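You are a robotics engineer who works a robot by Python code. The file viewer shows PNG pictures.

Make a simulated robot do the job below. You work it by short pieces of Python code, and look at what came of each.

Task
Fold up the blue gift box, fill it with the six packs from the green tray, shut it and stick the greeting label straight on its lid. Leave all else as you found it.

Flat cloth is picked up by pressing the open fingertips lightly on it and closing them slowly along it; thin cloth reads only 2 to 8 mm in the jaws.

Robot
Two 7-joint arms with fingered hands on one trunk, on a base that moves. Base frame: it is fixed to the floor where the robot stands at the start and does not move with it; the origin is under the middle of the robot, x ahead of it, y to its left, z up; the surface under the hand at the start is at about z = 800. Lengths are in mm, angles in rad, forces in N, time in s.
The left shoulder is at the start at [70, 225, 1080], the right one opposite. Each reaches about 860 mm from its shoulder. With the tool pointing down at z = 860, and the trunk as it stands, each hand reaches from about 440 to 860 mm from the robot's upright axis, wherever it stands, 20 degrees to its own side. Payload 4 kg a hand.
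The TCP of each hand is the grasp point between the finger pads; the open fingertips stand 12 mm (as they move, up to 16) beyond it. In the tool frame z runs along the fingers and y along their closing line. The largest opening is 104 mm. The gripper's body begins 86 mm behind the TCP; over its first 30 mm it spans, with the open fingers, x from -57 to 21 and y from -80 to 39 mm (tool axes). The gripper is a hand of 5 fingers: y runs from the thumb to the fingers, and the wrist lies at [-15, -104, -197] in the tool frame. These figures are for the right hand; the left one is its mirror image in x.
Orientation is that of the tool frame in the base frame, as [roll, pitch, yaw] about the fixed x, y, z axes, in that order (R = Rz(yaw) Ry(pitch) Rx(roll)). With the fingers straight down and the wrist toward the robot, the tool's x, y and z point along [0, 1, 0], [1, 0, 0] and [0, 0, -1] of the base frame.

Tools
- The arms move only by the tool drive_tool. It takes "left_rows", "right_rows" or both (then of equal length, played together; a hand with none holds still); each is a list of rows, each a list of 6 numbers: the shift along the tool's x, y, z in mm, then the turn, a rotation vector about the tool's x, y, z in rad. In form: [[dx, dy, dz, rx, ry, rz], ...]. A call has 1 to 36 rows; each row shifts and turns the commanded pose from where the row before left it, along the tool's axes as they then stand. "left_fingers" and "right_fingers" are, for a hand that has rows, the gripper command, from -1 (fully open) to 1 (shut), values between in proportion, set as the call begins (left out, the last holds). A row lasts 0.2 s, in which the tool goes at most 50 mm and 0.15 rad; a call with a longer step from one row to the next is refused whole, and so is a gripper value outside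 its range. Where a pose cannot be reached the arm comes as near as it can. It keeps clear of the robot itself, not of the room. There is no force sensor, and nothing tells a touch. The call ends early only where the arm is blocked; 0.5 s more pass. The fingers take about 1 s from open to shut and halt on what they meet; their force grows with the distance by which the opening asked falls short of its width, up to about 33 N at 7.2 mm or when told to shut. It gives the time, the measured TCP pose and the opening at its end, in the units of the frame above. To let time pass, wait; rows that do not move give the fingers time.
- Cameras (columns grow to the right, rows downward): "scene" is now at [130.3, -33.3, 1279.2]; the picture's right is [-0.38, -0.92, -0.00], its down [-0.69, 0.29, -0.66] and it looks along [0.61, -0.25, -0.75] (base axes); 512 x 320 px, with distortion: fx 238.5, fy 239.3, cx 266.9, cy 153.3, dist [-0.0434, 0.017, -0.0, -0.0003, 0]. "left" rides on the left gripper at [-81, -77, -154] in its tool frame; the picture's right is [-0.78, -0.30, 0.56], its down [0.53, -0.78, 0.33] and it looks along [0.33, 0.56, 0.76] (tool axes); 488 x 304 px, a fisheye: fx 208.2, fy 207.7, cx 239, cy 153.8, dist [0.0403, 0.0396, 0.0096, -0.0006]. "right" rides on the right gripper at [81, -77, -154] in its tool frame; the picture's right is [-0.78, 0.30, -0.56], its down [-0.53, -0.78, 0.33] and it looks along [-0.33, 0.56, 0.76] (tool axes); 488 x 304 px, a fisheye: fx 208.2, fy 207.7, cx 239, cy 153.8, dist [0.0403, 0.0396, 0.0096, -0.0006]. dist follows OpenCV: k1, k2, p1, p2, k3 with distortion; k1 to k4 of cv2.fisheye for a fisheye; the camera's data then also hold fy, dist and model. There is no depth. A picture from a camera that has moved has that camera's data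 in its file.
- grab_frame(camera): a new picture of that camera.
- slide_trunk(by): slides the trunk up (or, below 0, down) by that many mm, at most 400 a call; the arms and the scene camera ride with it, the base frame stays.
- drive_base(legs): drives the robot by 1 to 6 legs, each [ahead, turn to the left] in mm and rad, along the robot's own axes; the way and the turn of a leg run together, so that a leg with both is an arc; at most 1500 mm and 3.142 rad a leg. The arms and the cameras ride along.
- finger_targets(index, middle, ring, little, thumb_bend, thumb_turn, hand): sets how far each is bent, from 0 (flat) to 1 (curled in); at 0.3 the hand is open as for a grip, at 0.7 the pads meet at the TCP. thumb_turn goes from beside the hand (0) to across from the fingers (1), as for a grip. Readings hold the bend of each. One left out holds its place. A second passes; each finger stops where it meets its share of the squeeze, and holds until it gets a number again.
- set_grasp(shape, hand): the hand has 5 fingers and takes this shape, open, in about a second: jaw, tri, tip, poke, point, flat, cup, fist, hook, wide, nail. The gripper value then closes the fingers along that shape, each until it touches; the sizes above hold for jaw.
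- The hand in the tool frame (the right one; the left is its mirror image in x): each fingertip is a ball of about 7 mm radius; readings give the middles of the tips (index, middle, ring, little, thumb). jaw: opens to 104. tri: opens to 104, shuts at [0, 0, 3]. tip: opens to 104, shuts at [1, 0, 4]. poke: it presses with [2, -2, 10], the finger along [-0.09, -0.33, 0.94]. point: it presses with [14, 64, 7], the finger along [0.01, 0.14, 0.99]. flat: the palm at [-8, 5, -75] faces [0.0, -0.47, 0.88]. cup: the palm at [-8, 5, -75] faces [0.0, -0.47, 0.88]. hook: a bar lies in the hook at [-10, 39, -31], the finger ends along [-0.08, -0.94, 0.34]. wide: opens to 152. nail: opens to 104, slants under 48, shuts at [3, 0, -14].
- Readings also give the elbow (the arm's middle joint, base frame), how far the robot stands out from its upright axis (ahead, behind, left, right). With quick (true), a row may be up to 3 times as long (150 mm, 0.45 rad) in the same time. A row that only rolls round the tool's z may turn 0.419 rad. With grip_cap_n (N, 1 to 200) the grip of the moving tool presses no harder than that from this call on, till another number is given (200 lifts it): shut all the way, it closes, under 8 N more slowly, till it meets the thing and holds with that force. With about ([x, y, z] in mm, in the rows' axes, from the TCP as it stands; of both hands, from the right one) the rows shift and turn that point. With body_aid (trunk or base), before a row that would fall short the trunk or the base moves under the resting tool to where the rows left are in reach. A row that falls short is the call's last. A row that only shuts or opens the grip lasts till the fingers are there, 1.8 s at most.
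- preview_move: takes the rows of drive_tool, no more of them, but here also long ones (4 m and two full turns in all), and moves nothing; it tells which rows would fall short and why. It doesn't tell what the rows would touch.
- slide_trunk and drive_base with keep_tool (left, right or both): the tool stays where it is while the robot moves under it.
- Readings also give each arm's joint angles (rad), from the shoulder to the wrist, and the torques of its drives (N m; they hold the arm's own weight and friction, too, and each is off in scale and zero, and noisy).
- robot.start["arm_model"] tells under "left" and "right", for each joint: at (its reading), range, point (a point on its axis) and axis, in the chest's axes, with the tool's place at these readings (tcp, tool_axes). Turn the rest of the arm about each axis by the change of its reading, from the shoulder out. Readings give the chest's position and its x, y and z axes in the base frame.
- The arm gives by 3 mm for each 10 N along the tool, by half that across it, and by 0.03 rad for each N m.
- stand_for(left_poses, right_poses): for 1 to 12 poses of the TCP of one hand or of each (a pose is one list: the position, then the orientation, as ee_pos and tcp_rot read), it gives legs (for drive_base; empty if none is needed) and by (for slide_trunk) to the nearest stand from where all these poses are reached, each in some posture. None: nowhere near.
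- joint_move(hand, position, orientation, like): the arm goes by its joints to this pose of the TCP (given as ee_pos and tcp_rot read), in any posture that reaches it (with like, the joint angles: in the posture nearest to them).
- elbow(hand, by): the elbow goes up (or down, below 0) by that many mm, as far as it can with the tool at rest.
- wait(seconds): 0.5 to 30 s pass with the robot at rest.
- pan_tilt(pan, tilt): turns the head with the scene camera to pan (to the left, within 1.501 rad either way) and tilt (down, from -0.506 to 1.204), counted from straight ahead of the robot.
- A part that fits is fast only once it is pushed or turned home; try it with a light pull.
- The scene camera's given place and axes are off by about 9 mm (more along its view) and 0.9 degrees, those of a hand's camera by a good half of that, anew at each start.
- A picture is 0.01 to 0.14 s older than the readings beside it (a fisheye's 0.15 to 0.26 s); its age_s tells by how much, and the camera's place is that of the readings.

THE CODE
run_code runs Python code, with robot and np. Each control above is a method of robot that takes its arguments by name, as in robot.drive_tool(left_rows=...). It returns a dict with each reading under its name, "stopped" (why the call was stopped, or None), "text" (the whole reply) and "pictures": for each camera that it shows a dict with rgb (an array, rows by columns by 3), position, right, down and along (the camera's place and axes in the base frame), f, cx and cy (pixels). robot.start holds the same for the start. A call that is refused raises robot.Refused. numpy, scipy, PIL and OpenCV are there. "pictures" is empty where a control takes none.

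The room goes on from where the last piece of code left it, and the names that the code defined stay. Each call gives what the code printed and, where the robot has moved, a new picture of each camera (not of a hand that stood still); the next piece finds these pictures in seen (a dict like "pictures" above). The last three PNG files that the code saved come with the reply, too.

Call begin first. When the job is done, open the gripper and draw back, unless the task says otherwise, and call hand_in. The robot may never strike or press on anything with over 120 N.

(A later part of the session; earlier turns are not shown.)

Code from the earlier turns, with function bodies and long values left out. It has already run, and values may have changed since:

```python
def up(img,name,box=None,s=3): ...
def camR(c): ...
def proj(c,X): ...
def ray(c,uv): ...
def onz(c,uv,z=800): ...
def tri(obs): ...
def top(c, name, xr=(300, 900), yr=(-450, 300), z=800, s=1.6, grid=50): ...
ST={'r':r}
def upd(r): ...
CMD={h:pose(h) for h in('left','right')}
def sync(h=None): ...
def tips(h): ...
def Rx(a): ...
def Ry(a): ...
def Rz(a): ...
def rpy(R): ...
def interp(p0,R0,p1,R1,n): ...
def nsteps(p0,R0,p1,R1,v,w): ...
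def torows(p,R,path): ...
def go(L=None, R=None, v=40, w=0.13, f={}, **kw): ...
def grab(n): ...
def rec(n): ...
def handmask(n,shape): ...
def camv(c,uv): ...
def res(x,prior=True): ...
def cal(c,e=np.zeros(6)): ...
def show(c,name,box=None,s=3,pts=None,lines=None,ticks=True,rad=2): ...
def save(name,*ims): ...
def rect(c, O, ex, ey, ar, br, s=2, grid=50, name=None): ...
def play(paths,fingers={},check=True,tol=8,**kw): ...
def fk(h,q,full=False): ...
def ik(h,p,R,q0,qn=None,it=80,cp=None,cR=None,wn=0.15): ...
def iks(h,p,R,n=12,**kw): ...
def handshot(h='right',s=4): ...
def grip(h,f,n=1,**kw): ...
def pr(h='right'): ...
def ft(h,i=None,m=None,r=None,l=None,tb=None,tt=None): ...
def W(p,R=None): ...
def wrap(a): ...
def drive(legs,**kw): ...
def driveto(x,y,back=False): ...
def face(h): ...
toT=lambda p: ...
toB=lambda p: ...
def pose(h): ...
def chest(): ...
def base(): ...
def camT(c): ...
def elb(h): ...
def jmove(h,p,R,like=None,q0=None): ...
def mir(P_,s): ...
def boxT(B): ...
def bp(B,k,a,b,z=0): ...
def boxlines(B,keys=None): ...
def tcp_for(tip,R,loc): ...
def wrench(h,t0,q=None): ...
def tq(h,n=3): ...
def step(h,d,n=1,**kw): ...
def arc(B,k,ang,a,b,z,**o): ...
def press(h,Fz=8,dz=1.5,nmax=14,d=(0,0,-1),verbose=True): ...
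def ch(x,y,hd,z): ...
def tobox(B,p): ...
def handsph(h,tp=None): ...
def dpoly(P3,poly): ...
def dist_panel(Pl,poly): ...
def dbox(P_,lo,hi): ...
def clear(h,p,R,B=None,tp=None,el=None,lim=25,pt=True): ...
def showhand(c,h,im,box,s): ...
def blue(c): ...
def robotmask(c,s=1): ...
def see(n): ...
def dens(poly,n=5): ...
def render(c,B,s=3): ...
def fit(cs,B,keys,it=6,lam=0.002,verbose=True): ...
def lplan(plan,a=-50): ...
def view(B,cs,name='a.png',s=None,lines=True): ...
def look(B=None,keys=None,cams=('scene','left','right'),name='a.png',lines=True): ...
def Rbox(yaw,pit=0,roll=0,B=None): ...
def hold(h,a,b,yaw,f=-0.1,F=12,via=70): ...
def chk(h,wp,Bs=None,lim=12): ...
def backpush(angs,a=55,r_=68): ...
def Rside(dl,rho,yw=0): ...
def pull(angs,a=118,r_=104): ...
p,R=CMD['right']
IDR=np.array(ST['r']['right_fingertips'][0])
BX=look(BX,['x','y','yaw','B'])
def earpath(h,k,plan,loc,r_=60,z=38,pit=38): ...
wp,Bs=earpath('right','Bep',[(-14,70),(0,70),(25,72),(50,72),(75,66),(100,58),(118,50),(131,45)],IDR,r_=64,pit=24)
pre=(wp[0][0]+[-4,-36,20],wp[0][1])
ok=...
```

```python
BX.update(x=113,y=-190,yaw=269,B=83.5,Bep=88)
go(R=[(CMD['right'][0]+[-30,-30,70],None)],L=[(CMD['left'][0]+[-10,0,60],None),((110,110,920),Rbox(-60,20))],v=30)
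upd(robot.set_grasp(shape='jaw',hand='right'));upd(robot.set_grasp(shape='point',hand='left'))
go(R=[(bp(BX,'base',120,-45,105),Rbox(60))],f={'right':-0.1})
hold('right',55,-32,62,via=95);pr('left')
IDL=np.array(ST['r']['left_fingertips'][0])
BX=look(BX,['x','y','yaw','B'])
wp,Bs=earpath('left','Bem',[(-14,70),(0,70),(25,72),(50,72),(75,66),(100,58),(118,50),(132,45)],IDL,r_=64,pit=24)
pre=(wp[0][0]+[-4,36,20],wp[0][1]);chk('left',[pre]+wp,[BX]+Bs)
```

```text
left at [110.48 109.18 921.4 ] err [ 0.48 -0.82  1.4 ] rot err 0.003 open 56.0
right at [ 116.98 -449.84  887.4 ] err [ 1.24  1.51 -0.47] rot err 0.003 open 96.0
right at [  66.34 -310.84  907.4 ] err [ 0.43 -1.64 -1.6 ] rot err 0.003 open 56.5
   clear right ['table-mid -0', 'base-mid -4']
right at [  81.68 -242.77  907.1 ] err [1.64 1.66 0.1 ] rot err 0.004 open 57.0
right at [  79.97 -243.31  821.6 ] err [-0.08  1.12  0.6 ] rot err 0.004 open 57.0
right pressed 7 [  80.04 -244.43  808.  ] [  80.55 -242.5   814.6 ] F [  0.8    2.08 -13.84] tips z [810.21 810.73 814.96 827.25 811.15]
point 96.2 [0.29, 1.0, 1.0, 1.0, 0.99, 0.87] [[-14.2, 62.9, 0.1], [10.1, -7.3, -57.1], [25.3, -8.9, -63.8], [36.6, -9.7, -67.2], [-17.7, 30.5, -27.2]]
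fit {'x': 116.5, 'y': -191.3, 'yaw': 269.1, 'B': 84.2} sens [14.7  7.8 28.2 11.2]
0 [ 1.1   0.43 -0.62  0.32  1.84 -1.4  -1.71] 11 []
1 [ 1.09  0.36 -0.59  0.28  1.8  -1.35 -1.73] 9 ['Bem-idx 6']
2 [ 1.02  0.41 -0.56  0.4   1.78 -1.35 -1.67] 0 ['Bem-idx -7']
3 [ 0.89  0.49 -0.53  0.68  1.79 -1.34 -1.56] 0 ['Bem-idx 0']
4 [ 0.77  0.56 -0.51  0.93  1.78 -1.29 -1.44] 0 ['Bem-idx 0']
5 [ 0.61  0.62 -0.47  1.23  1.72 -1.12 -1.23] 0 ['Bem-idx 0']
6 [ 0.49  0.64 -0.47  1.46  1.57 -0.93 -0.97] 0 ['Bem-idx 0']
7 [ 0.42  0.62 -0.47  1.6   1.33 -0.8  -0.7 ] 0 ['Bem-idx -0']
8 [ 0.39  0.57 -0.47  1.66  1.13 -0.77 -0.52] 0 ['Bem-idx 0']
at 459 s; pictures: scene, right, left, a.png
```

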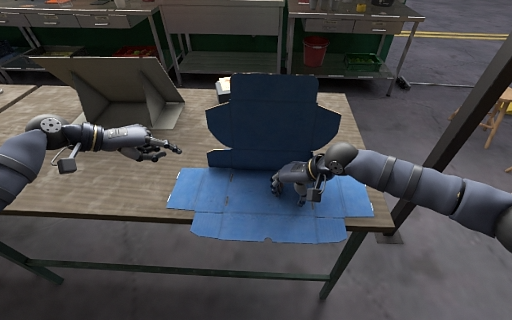

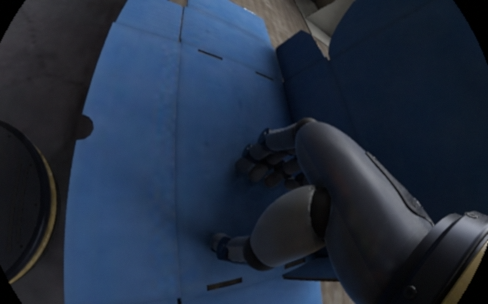

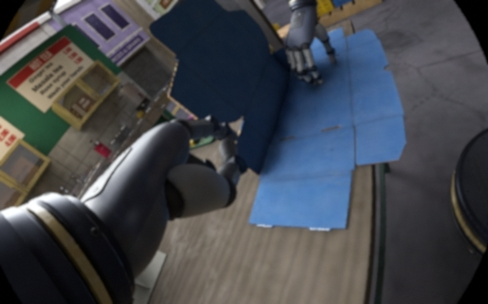

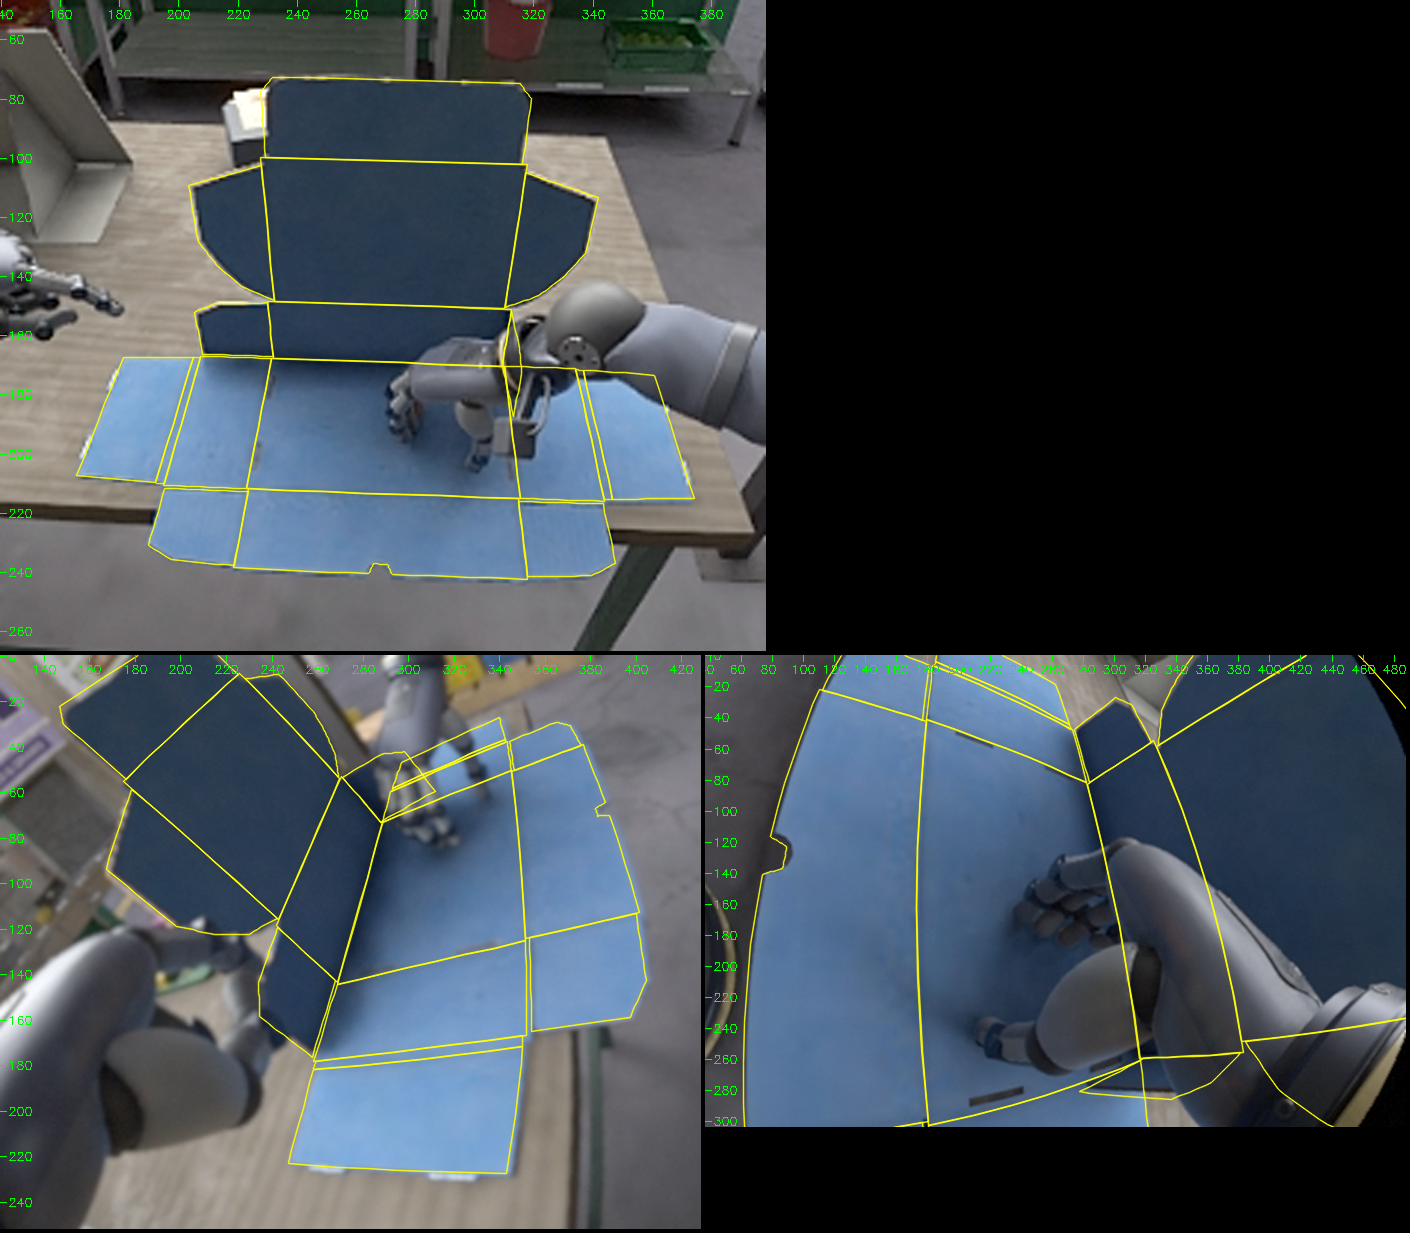

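```python
BX.update(x=114.5,y=-190.5)
wp,Bs=earpath('left','Bem',[(-14,63),(0,64),(25,68),(50,70),(75,66),(100,58),(118,50),(132,45)],IDL,r_=64,pit=23)
pre=(wp[0][0]+[-4,36,20],wp[0][1])
ok=go(L=[pre],v=25) and go(L=wp[0],v=12) and go(L=wp[1:],v=8)
if ok:
    upd(robot.wait(seconds=1))
    B1=look({**BX,'Bem':130},None)
    go(L=wp[::-1][1:5],v=10)
    B1=look({**BX,'Bem':90},None,name='c.png')
```

```text
left at [210.73  85.21 833.9 ] err [-0.82 -1.48 -0.88] rot err 0.005 open 96.2
left at [216.77  50.42 815.1 ] err [ 1.23 -0.27  0.32] rot err 0.006 open 96.2
left at [115.8  -49.68 823.6 ] err [-1.85  0.24  0.8 ] rot err 0.006 open 96.2
left at [154.8   41.78 820.4 ] err [-0.34 -0.21 -1.23] rot err 0.004 open 96.2
at 472 s; pictures: scene, right, left, a.png, c.png
```

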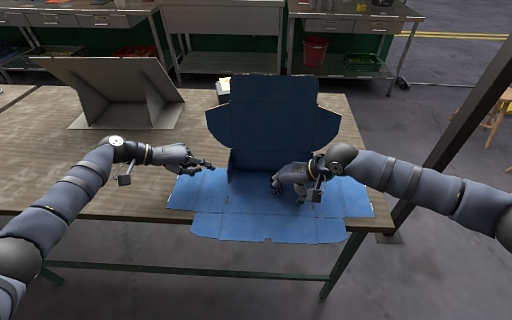

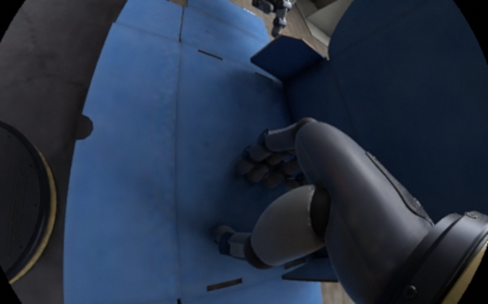

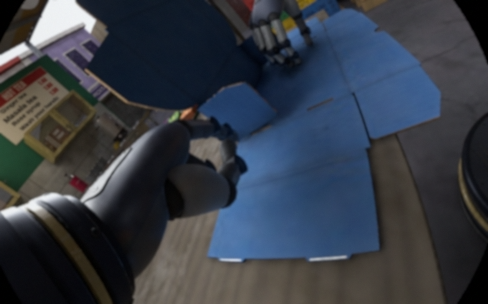

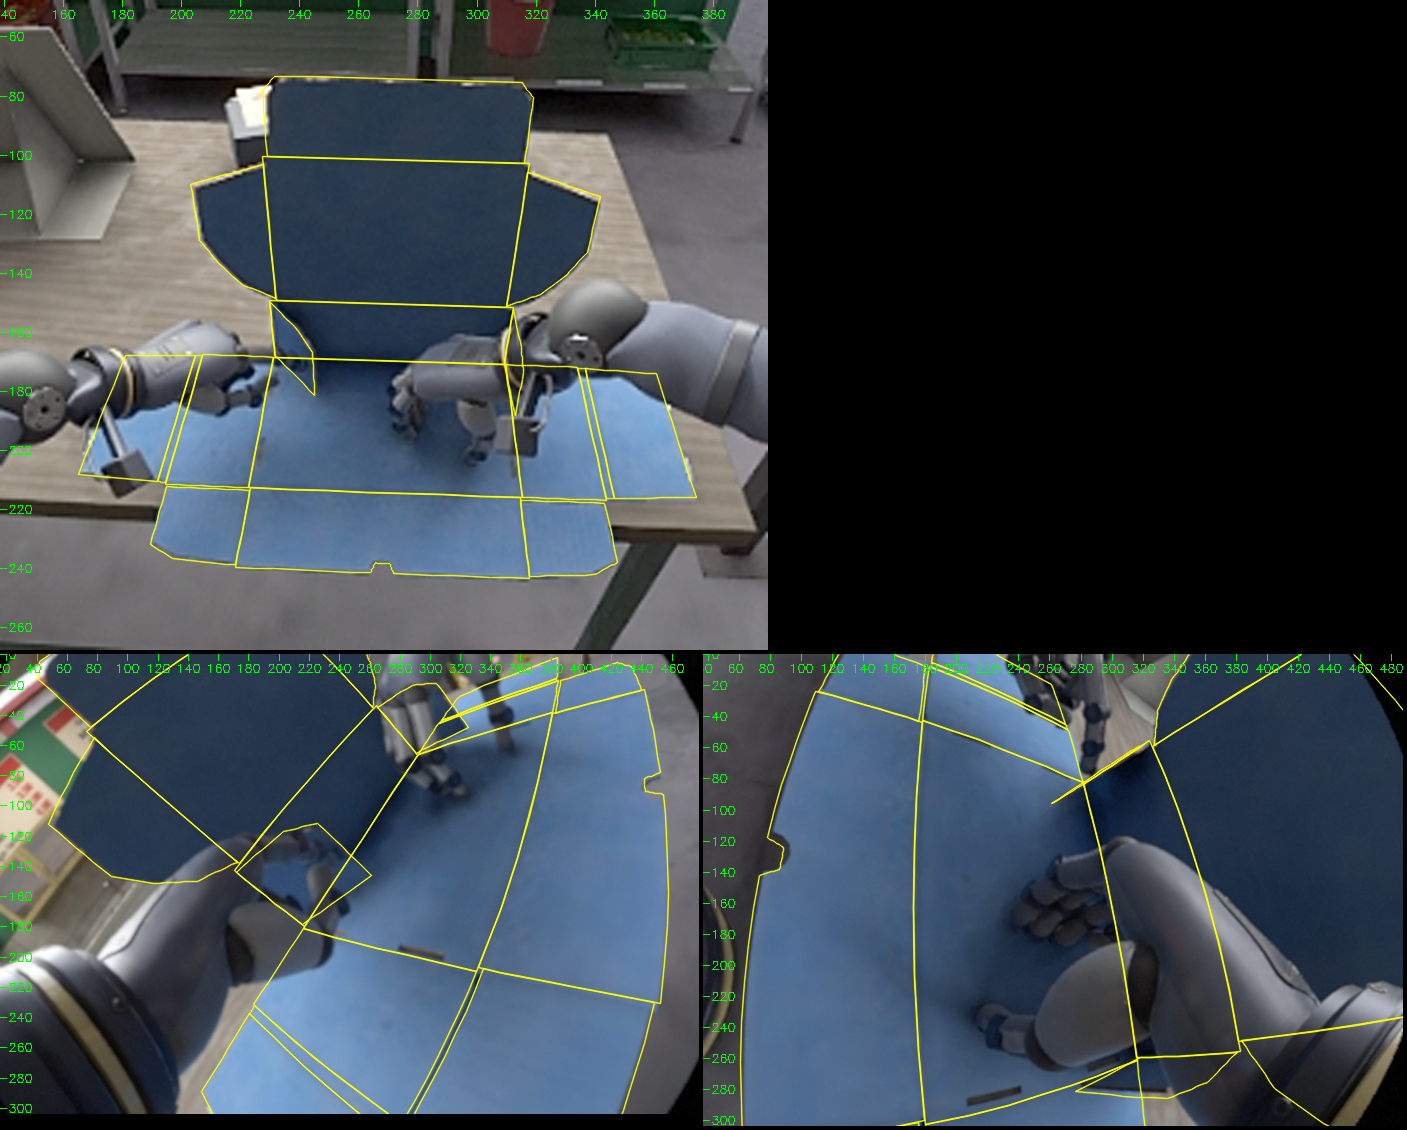

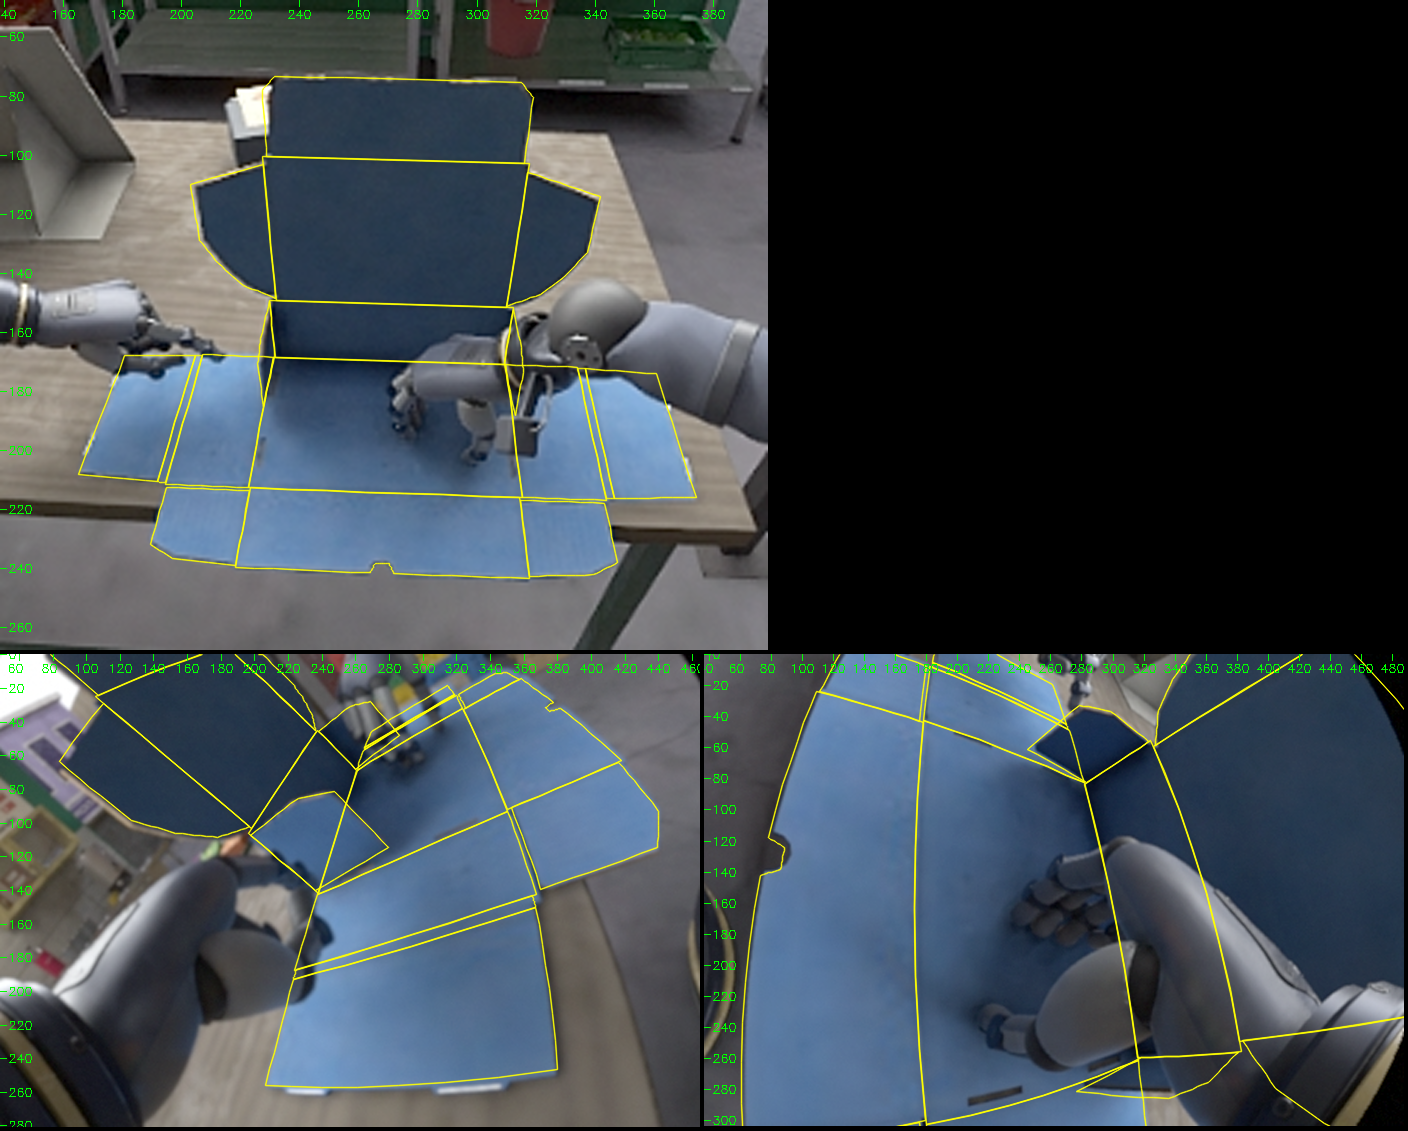

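```python
BX.update(x=114,y=-189.5,Bem=90,B=84.5)
go(L=[(CMD['left'][0]+[-40,30,50],None),((-60,50,900),Rbox(-40,45))],R=[(CMD['right'][0]+[0,0,30],None)],v=30)
hold('right',50,5,80,via=25)
clear('right',*pose('right'),{**BX,'F':132},el=elb('right'),lim=30)
def frontpath(plan,a=-55,r_=64):
    wp=[];Bs=[]
    for an,pit in plan:
        R=Rbox(-35,pit);wp.append((tcp_for(bp({**BX,'F':an},'F',a,-82-r_,-10),R,IDL),R));Bs.append({**BX,'F':max(an,0)})
    return wp,Bs
wp,Bs=frontpath([(-14,80),(0,80),(20,78),(40,70),(60,60),(80,50),(100,42),(118,35),(132,30)])
pre=(wp[0][0]+[-60,30,0],wp[0][1]);chk('left',[pre]+wp,[BX]+Bs,lim=18)
```

```text
left at [-61.73  52.78 900.2 ] err [-1.73  2.78  0.2 ] rot err 0.004 open 96.2
right at [  81.12 -244.63  838.3 ] err [ 1.07 -0.2   0.3 ] rot err 0.004 open 56.7
   clear right ['table-mid -0', 'base-mid -3']
right at [ 119.74 -240.11  837.2 ] err [ 1.53 -0.53  0.2 ] rot err 0.003 open 56.7
right at [ 118.12 -240.93  819.4 ] err [-0.1  -1.36 -1.6 ] rot err 0.004 open 56.7
right pressed 6 [ 118.21 -239.57  809.5 ] [ 119.42 -238.74  814.6 ] F [ -0.99   1.11 -12.33] tips z [810.6  811.17 814.94 827.2  811.76]
   clear right ['table-idx 3', 'base-idx -0', 'F-thumb 15', 'B-lit 23', 'L-lit 25']
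0 [-0.31 -0.08  0.18  1.24  2.39 -1.36 -2.51] 0 []
1 [-0.15 -0.17  0.24  1.12  2.27 -1.33 -2.5 ] 0 ['F-idx 15']
2 [-0.19 -0.2   0.25  1.22  2.23 -1.31 -2.45] 0 ['F-idx 0']
3 [-0.25 -0.2   0.22  1.38  2.2  -1.21 -2.36] 0 ['F-idx 1']
4 [-0.34 -0.15  0.14  1.63  2.09 -0.98 -2.18] 0 ['F-idx 1']
5 [-0.39 -0.02  0.03  1.86  1.87 -0.7  -1.87] 0 ['F-idx 0']
6 [-0.35  0.04 -0.    2.01  1.38 -0.63 -1.34] 0 ['F-idx 0']
7 [-0.26  0.02 -0.    2.07  1.01 -0.75 -0.97] 0 ['F-idx 0']
8 [-0.16  0.04 -0.03  2.08  0.79 -0.88 -0.74] 0 ['F-idx -0']
9 [-0.08  0.07 -0.06  2.06  0.69 -0.96 -0.61] 0 ['F-idx -0']
at 482 s; pictures: scene, right, left
```

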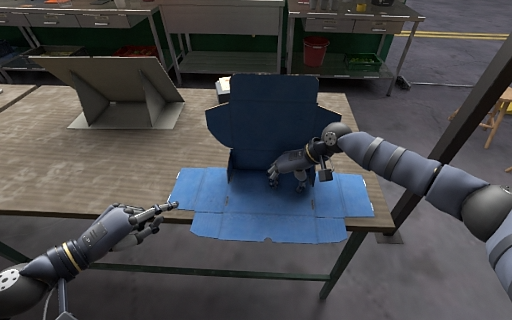

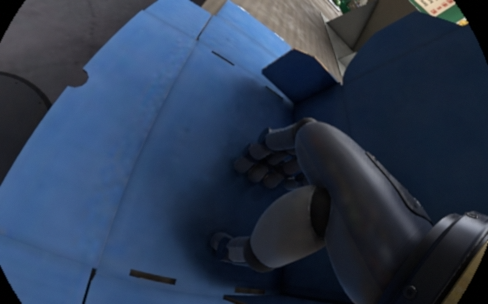

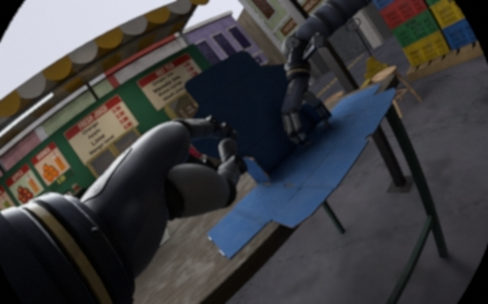

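```python
wp,Bs=frontpath([(-14,76),(0,76),(20,75),(40,70),(60,60),(80,50),(100,42),(118,35),(133,30)])
pre=(wp[0][0]+[-55,30,0],wp[0][1])
ok=go(L=[(pre[0]+[0,40,110],pre[1]),pre],v=30) and go(L=wp[0],v=12) and go(L=wp[1:6],v=8)
B1=look({**BX,'F':80},None,name='b.png')
if ok:
    ok=go(L=wp[6:],v=8)
    upd(robot.wait(seconds=1))
    B1=look({**BX,'F':130},None)
    go(L=wp[::-1][1:5],v=10)
    B1=look({**BX,'F':90},None,name='c.png')
```

```text
left at [-89.85 -79.5  716.2 ] err [-3.98  2.3  -1.61] rot err 0.005 open 96.2
left at [ -31.06 -112.34  716.5 ] err [-0.18 -0.54 -1.31] rot err 0.006 open 96.2
left at [-13.33 -96.05 816.5 ] err [-0.76  1.58 -0.67] rot err 0.002 open 0.1
left at [ 32.18 -92.09 833.7 ] err [-1.18 -1.77  7.44] rot err 0.029 open 0.1
left at [ -26.49 -101.88  800.5 ] err [-1.49  0.7   0.5 ] rot err 0.006 open 96.1
at 496 s; pictures: scene, left, b.png, a.png, c.png
```

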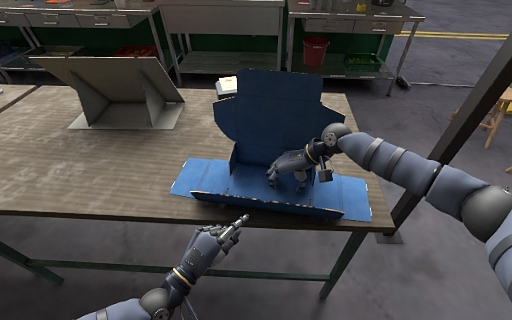

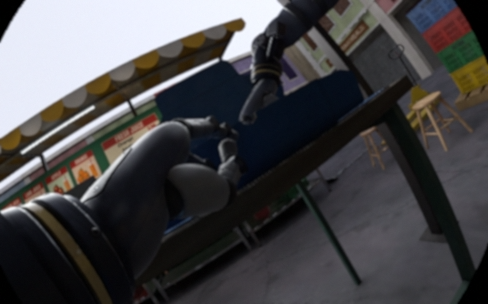

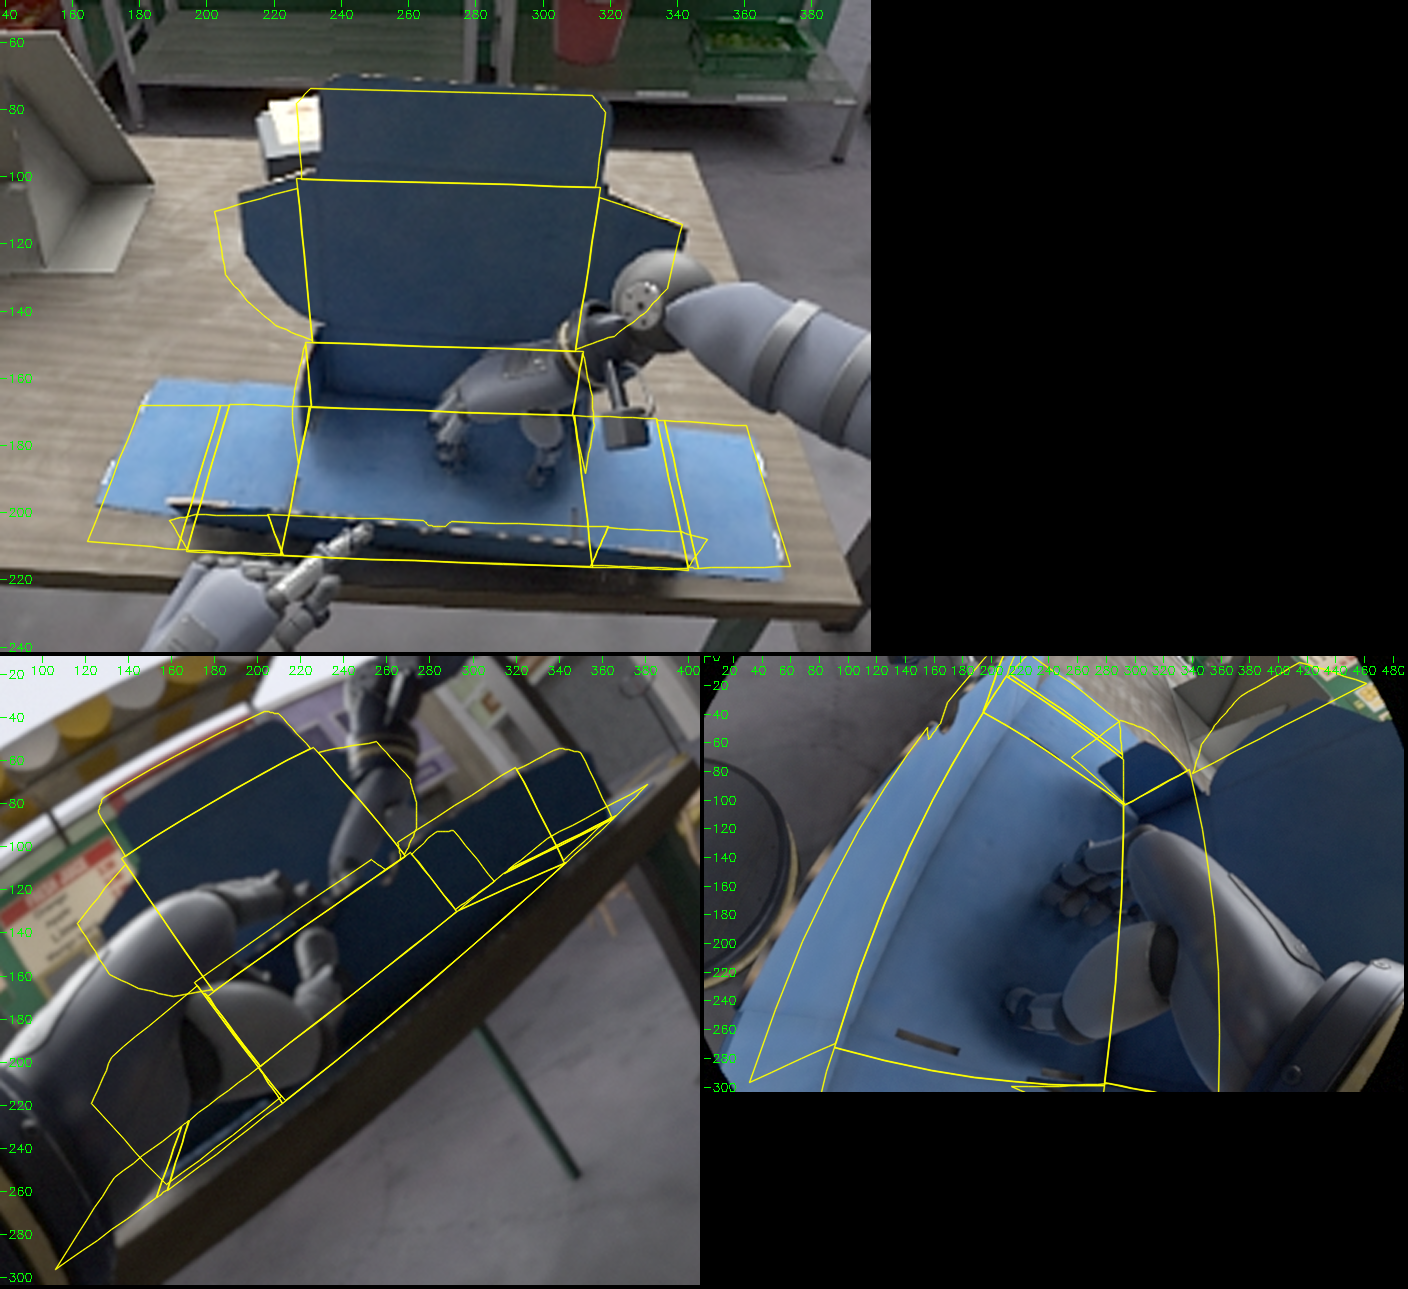

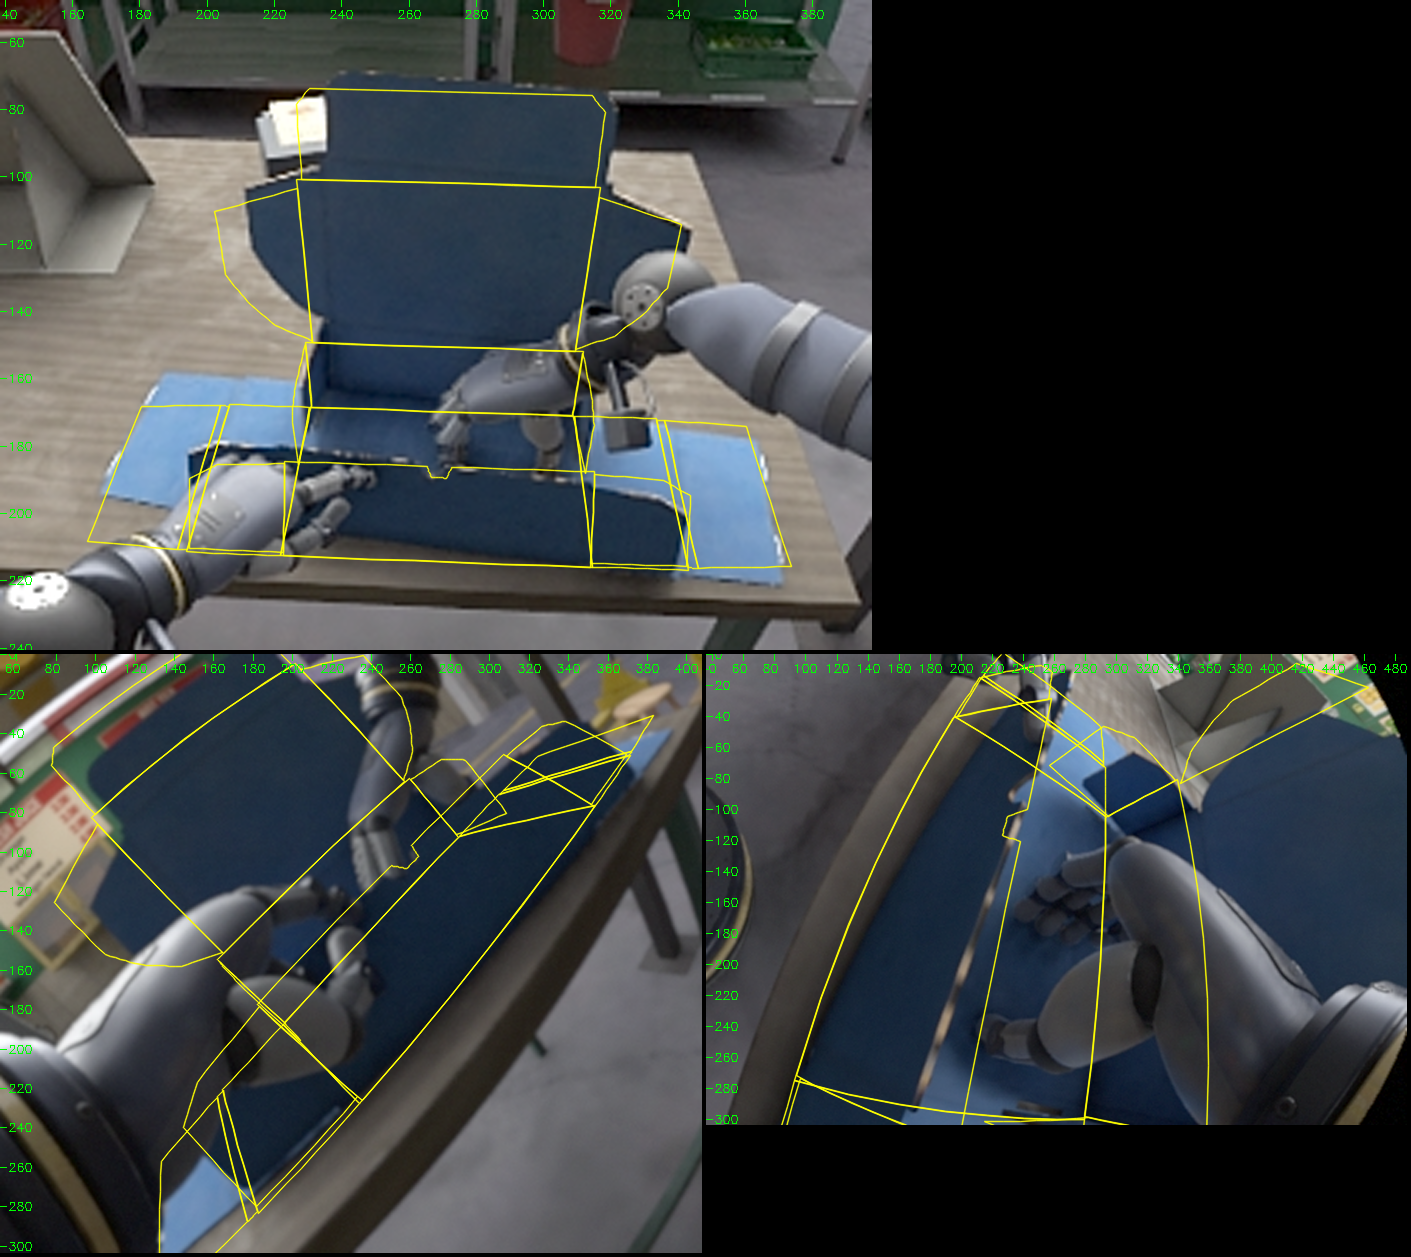

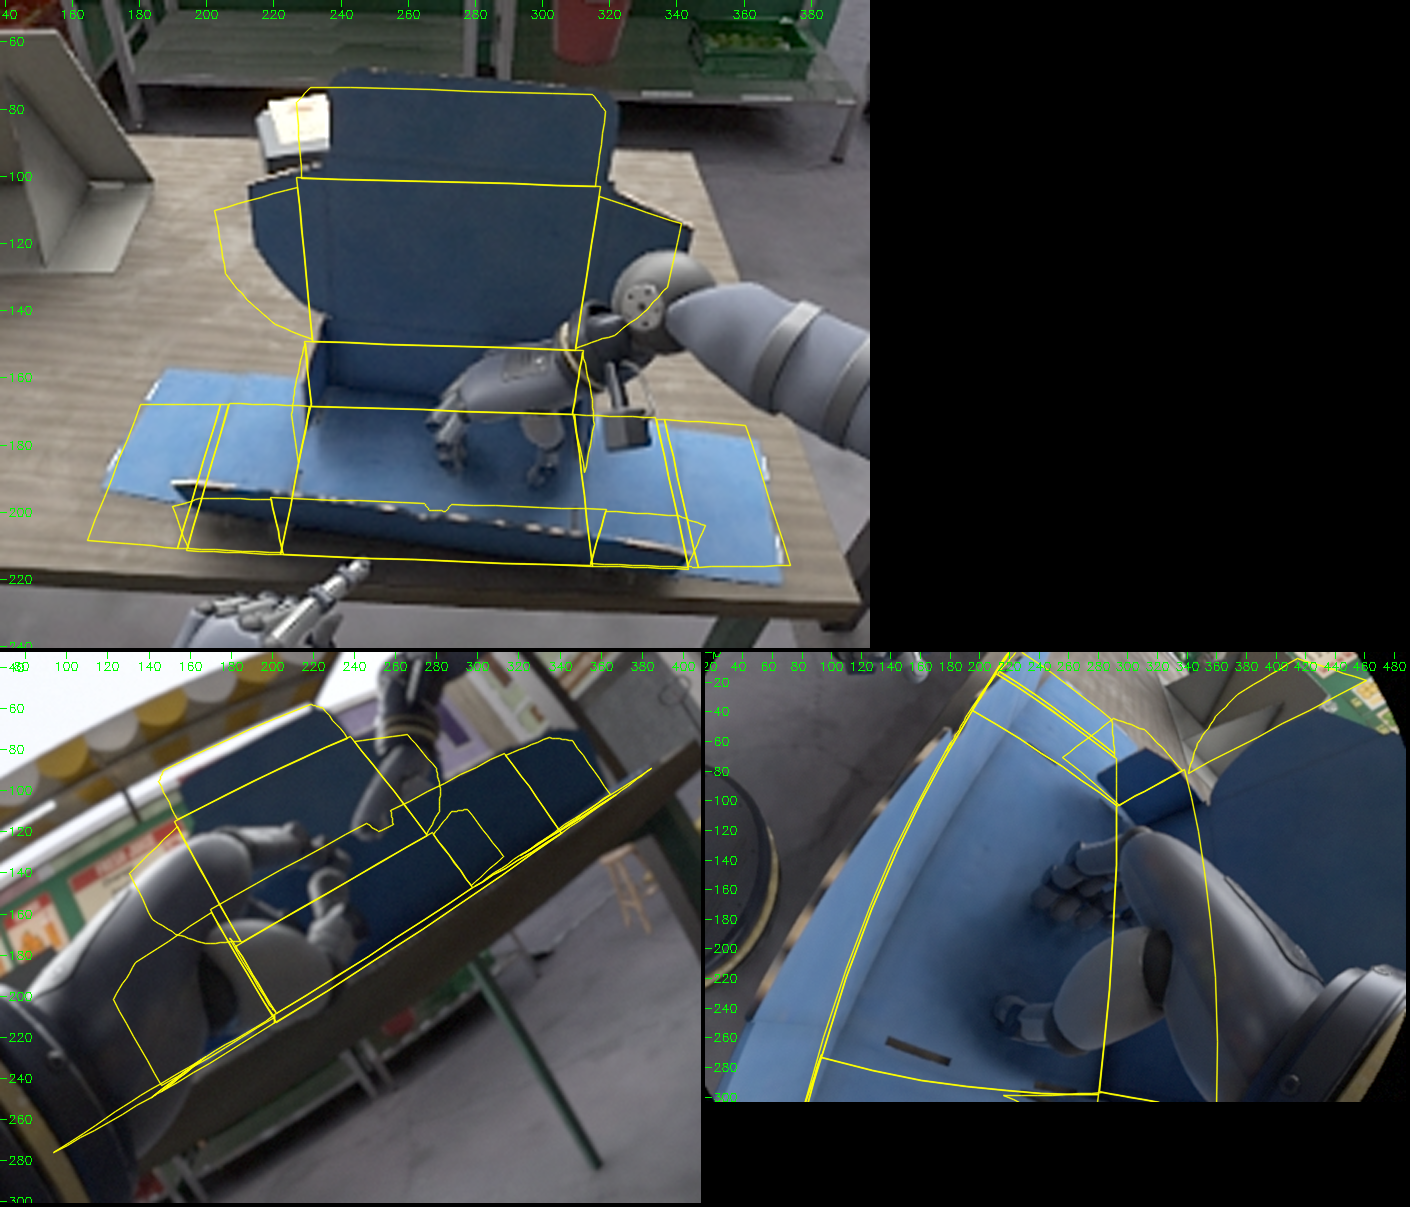

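```python
BX=look({**BX,'x':122,'y':-192,'yaw':263,'F':78},['x','y','yaw','F','B'])
print(ST['r']['left_joint angles'],elb('left'));pr('right')
```

```text
fit {'x': 130.2, 'y': -192.5, 'yaw': 262.1, 'F': 77.0, 'B': 82.7} sens [21.9  6.  32.8 23.7 11.6]
[0.126, 0.838, -1.084, 1.854, 1.161, 0.63, -0.588] [-357.85  271.66  941.3 ]
jaw 56.5 [0.48, 0.48, 0.48, 0.48, 0.49, 1.0] [[5.7, 35.0, 3.6], [-10.9, 34.6, 4.4], [-28.3, 36.0, -0.1], [-41.9, 37.9, -12.3], [0.4, -36.6, 2.8]]
at 496 s; pictures: a.png
```

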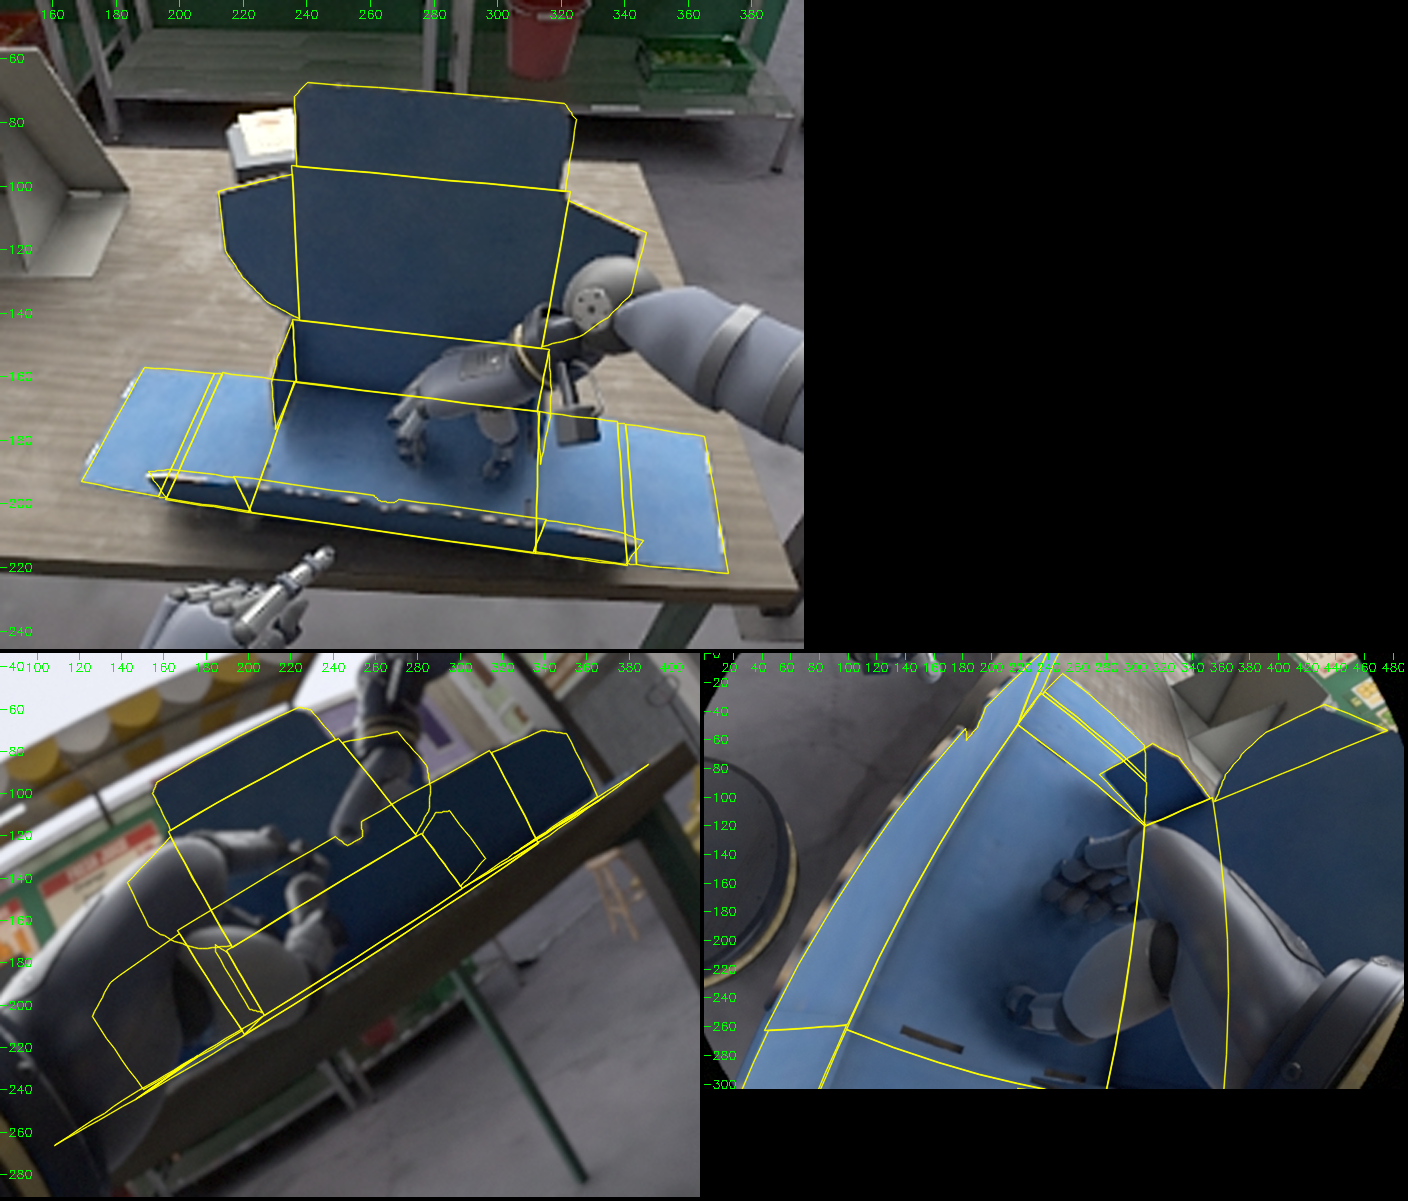

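```python
BX.update(F=76)
print(wrench('right',ST['t0right']));step('right',(0,0,-1.5));print(wrench('right',ST['t0right']))
wp,Bs=frontpath([(66,52),(80,48),(100,42),(118,37),(133,34)],a=-18)
chk('left',wp,Bs)
ok=go(L=wp[0],v=15) and go(L=wp[1:],v=8)
print(ST['r']['left_joint angles']);pr('left')
upd(robot.wait(seconds=1))
B1=look({**BX,'F':125},['x','y','yaw','F'])
go(L=wp[::-1][1:],v=10)
BX=look({**B1,'F':88},['x','y','yaw','F','B'],name='c.png')
```

```text
[ -0.86   0.07 -10.32]
[  0.26  -0.02 -13.02]
0 [ 0.24  0.83 -1.04  1.89  1.28  0.32 -0.62] 0 ['F-idx 1']
1 [ 0.3   0.85 -1.05  1.93  1.68  0.25 -0.96] 0 ['F-idx 0']
2 [ 0.65  0.91 -1.38  1.95  2.18  0.34 -1.26] 0 ['F-idx 0']
3 [ 0.93  0.9  -1.63  1.93  2.41  0.39 -1.31] 0 ['F-idx -0']
4 [ 1.09  0.86 -1.79  1.89  2.48  0.41 -1.27] 0 ['F-idx -0']
left at [  -3.27 -120.98  809.8 ] err [-1.13  0.77  0.9 ] rot err 0.003 open 96.1
left at [  55.57 -122.04  823.6 ] err [-3.3   0.42  1.06] rot err 0.009 open 0.0
[0.88, 0.878, -1.532, 1.902, 2.656, 0.335, -1.573]
point 0.0 [0.28, 1.0, 1.0, 1.0, 0.99, 0.87] [[-15.1, 63.8, -0.7], [8.6, -7.3, -56.6], [25.3, -8.9, -63.8], [36.6, -9.7, -67.2], [-17.7, 30.5, -27.2]]
fit {'x': 132.9, 'y': -191.7, 'yaw': 262.2, 'F': 131.1} sens [12.5  5.4 24.8  2.5]
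left at [  -4.21 -120.65  807.1 ] err [-2.07  1.1  -1.8 ] rot err 0.004 open 0.0
fit {'x': 134.9, 'y': -191.6, 'yaw': 262.2, 'F': 87.8, 'B': 82.9} sens [18.1  5.5 26.2 17.5 12.1]
at 503 s; pictures: scene, left, a.png, c.png
```

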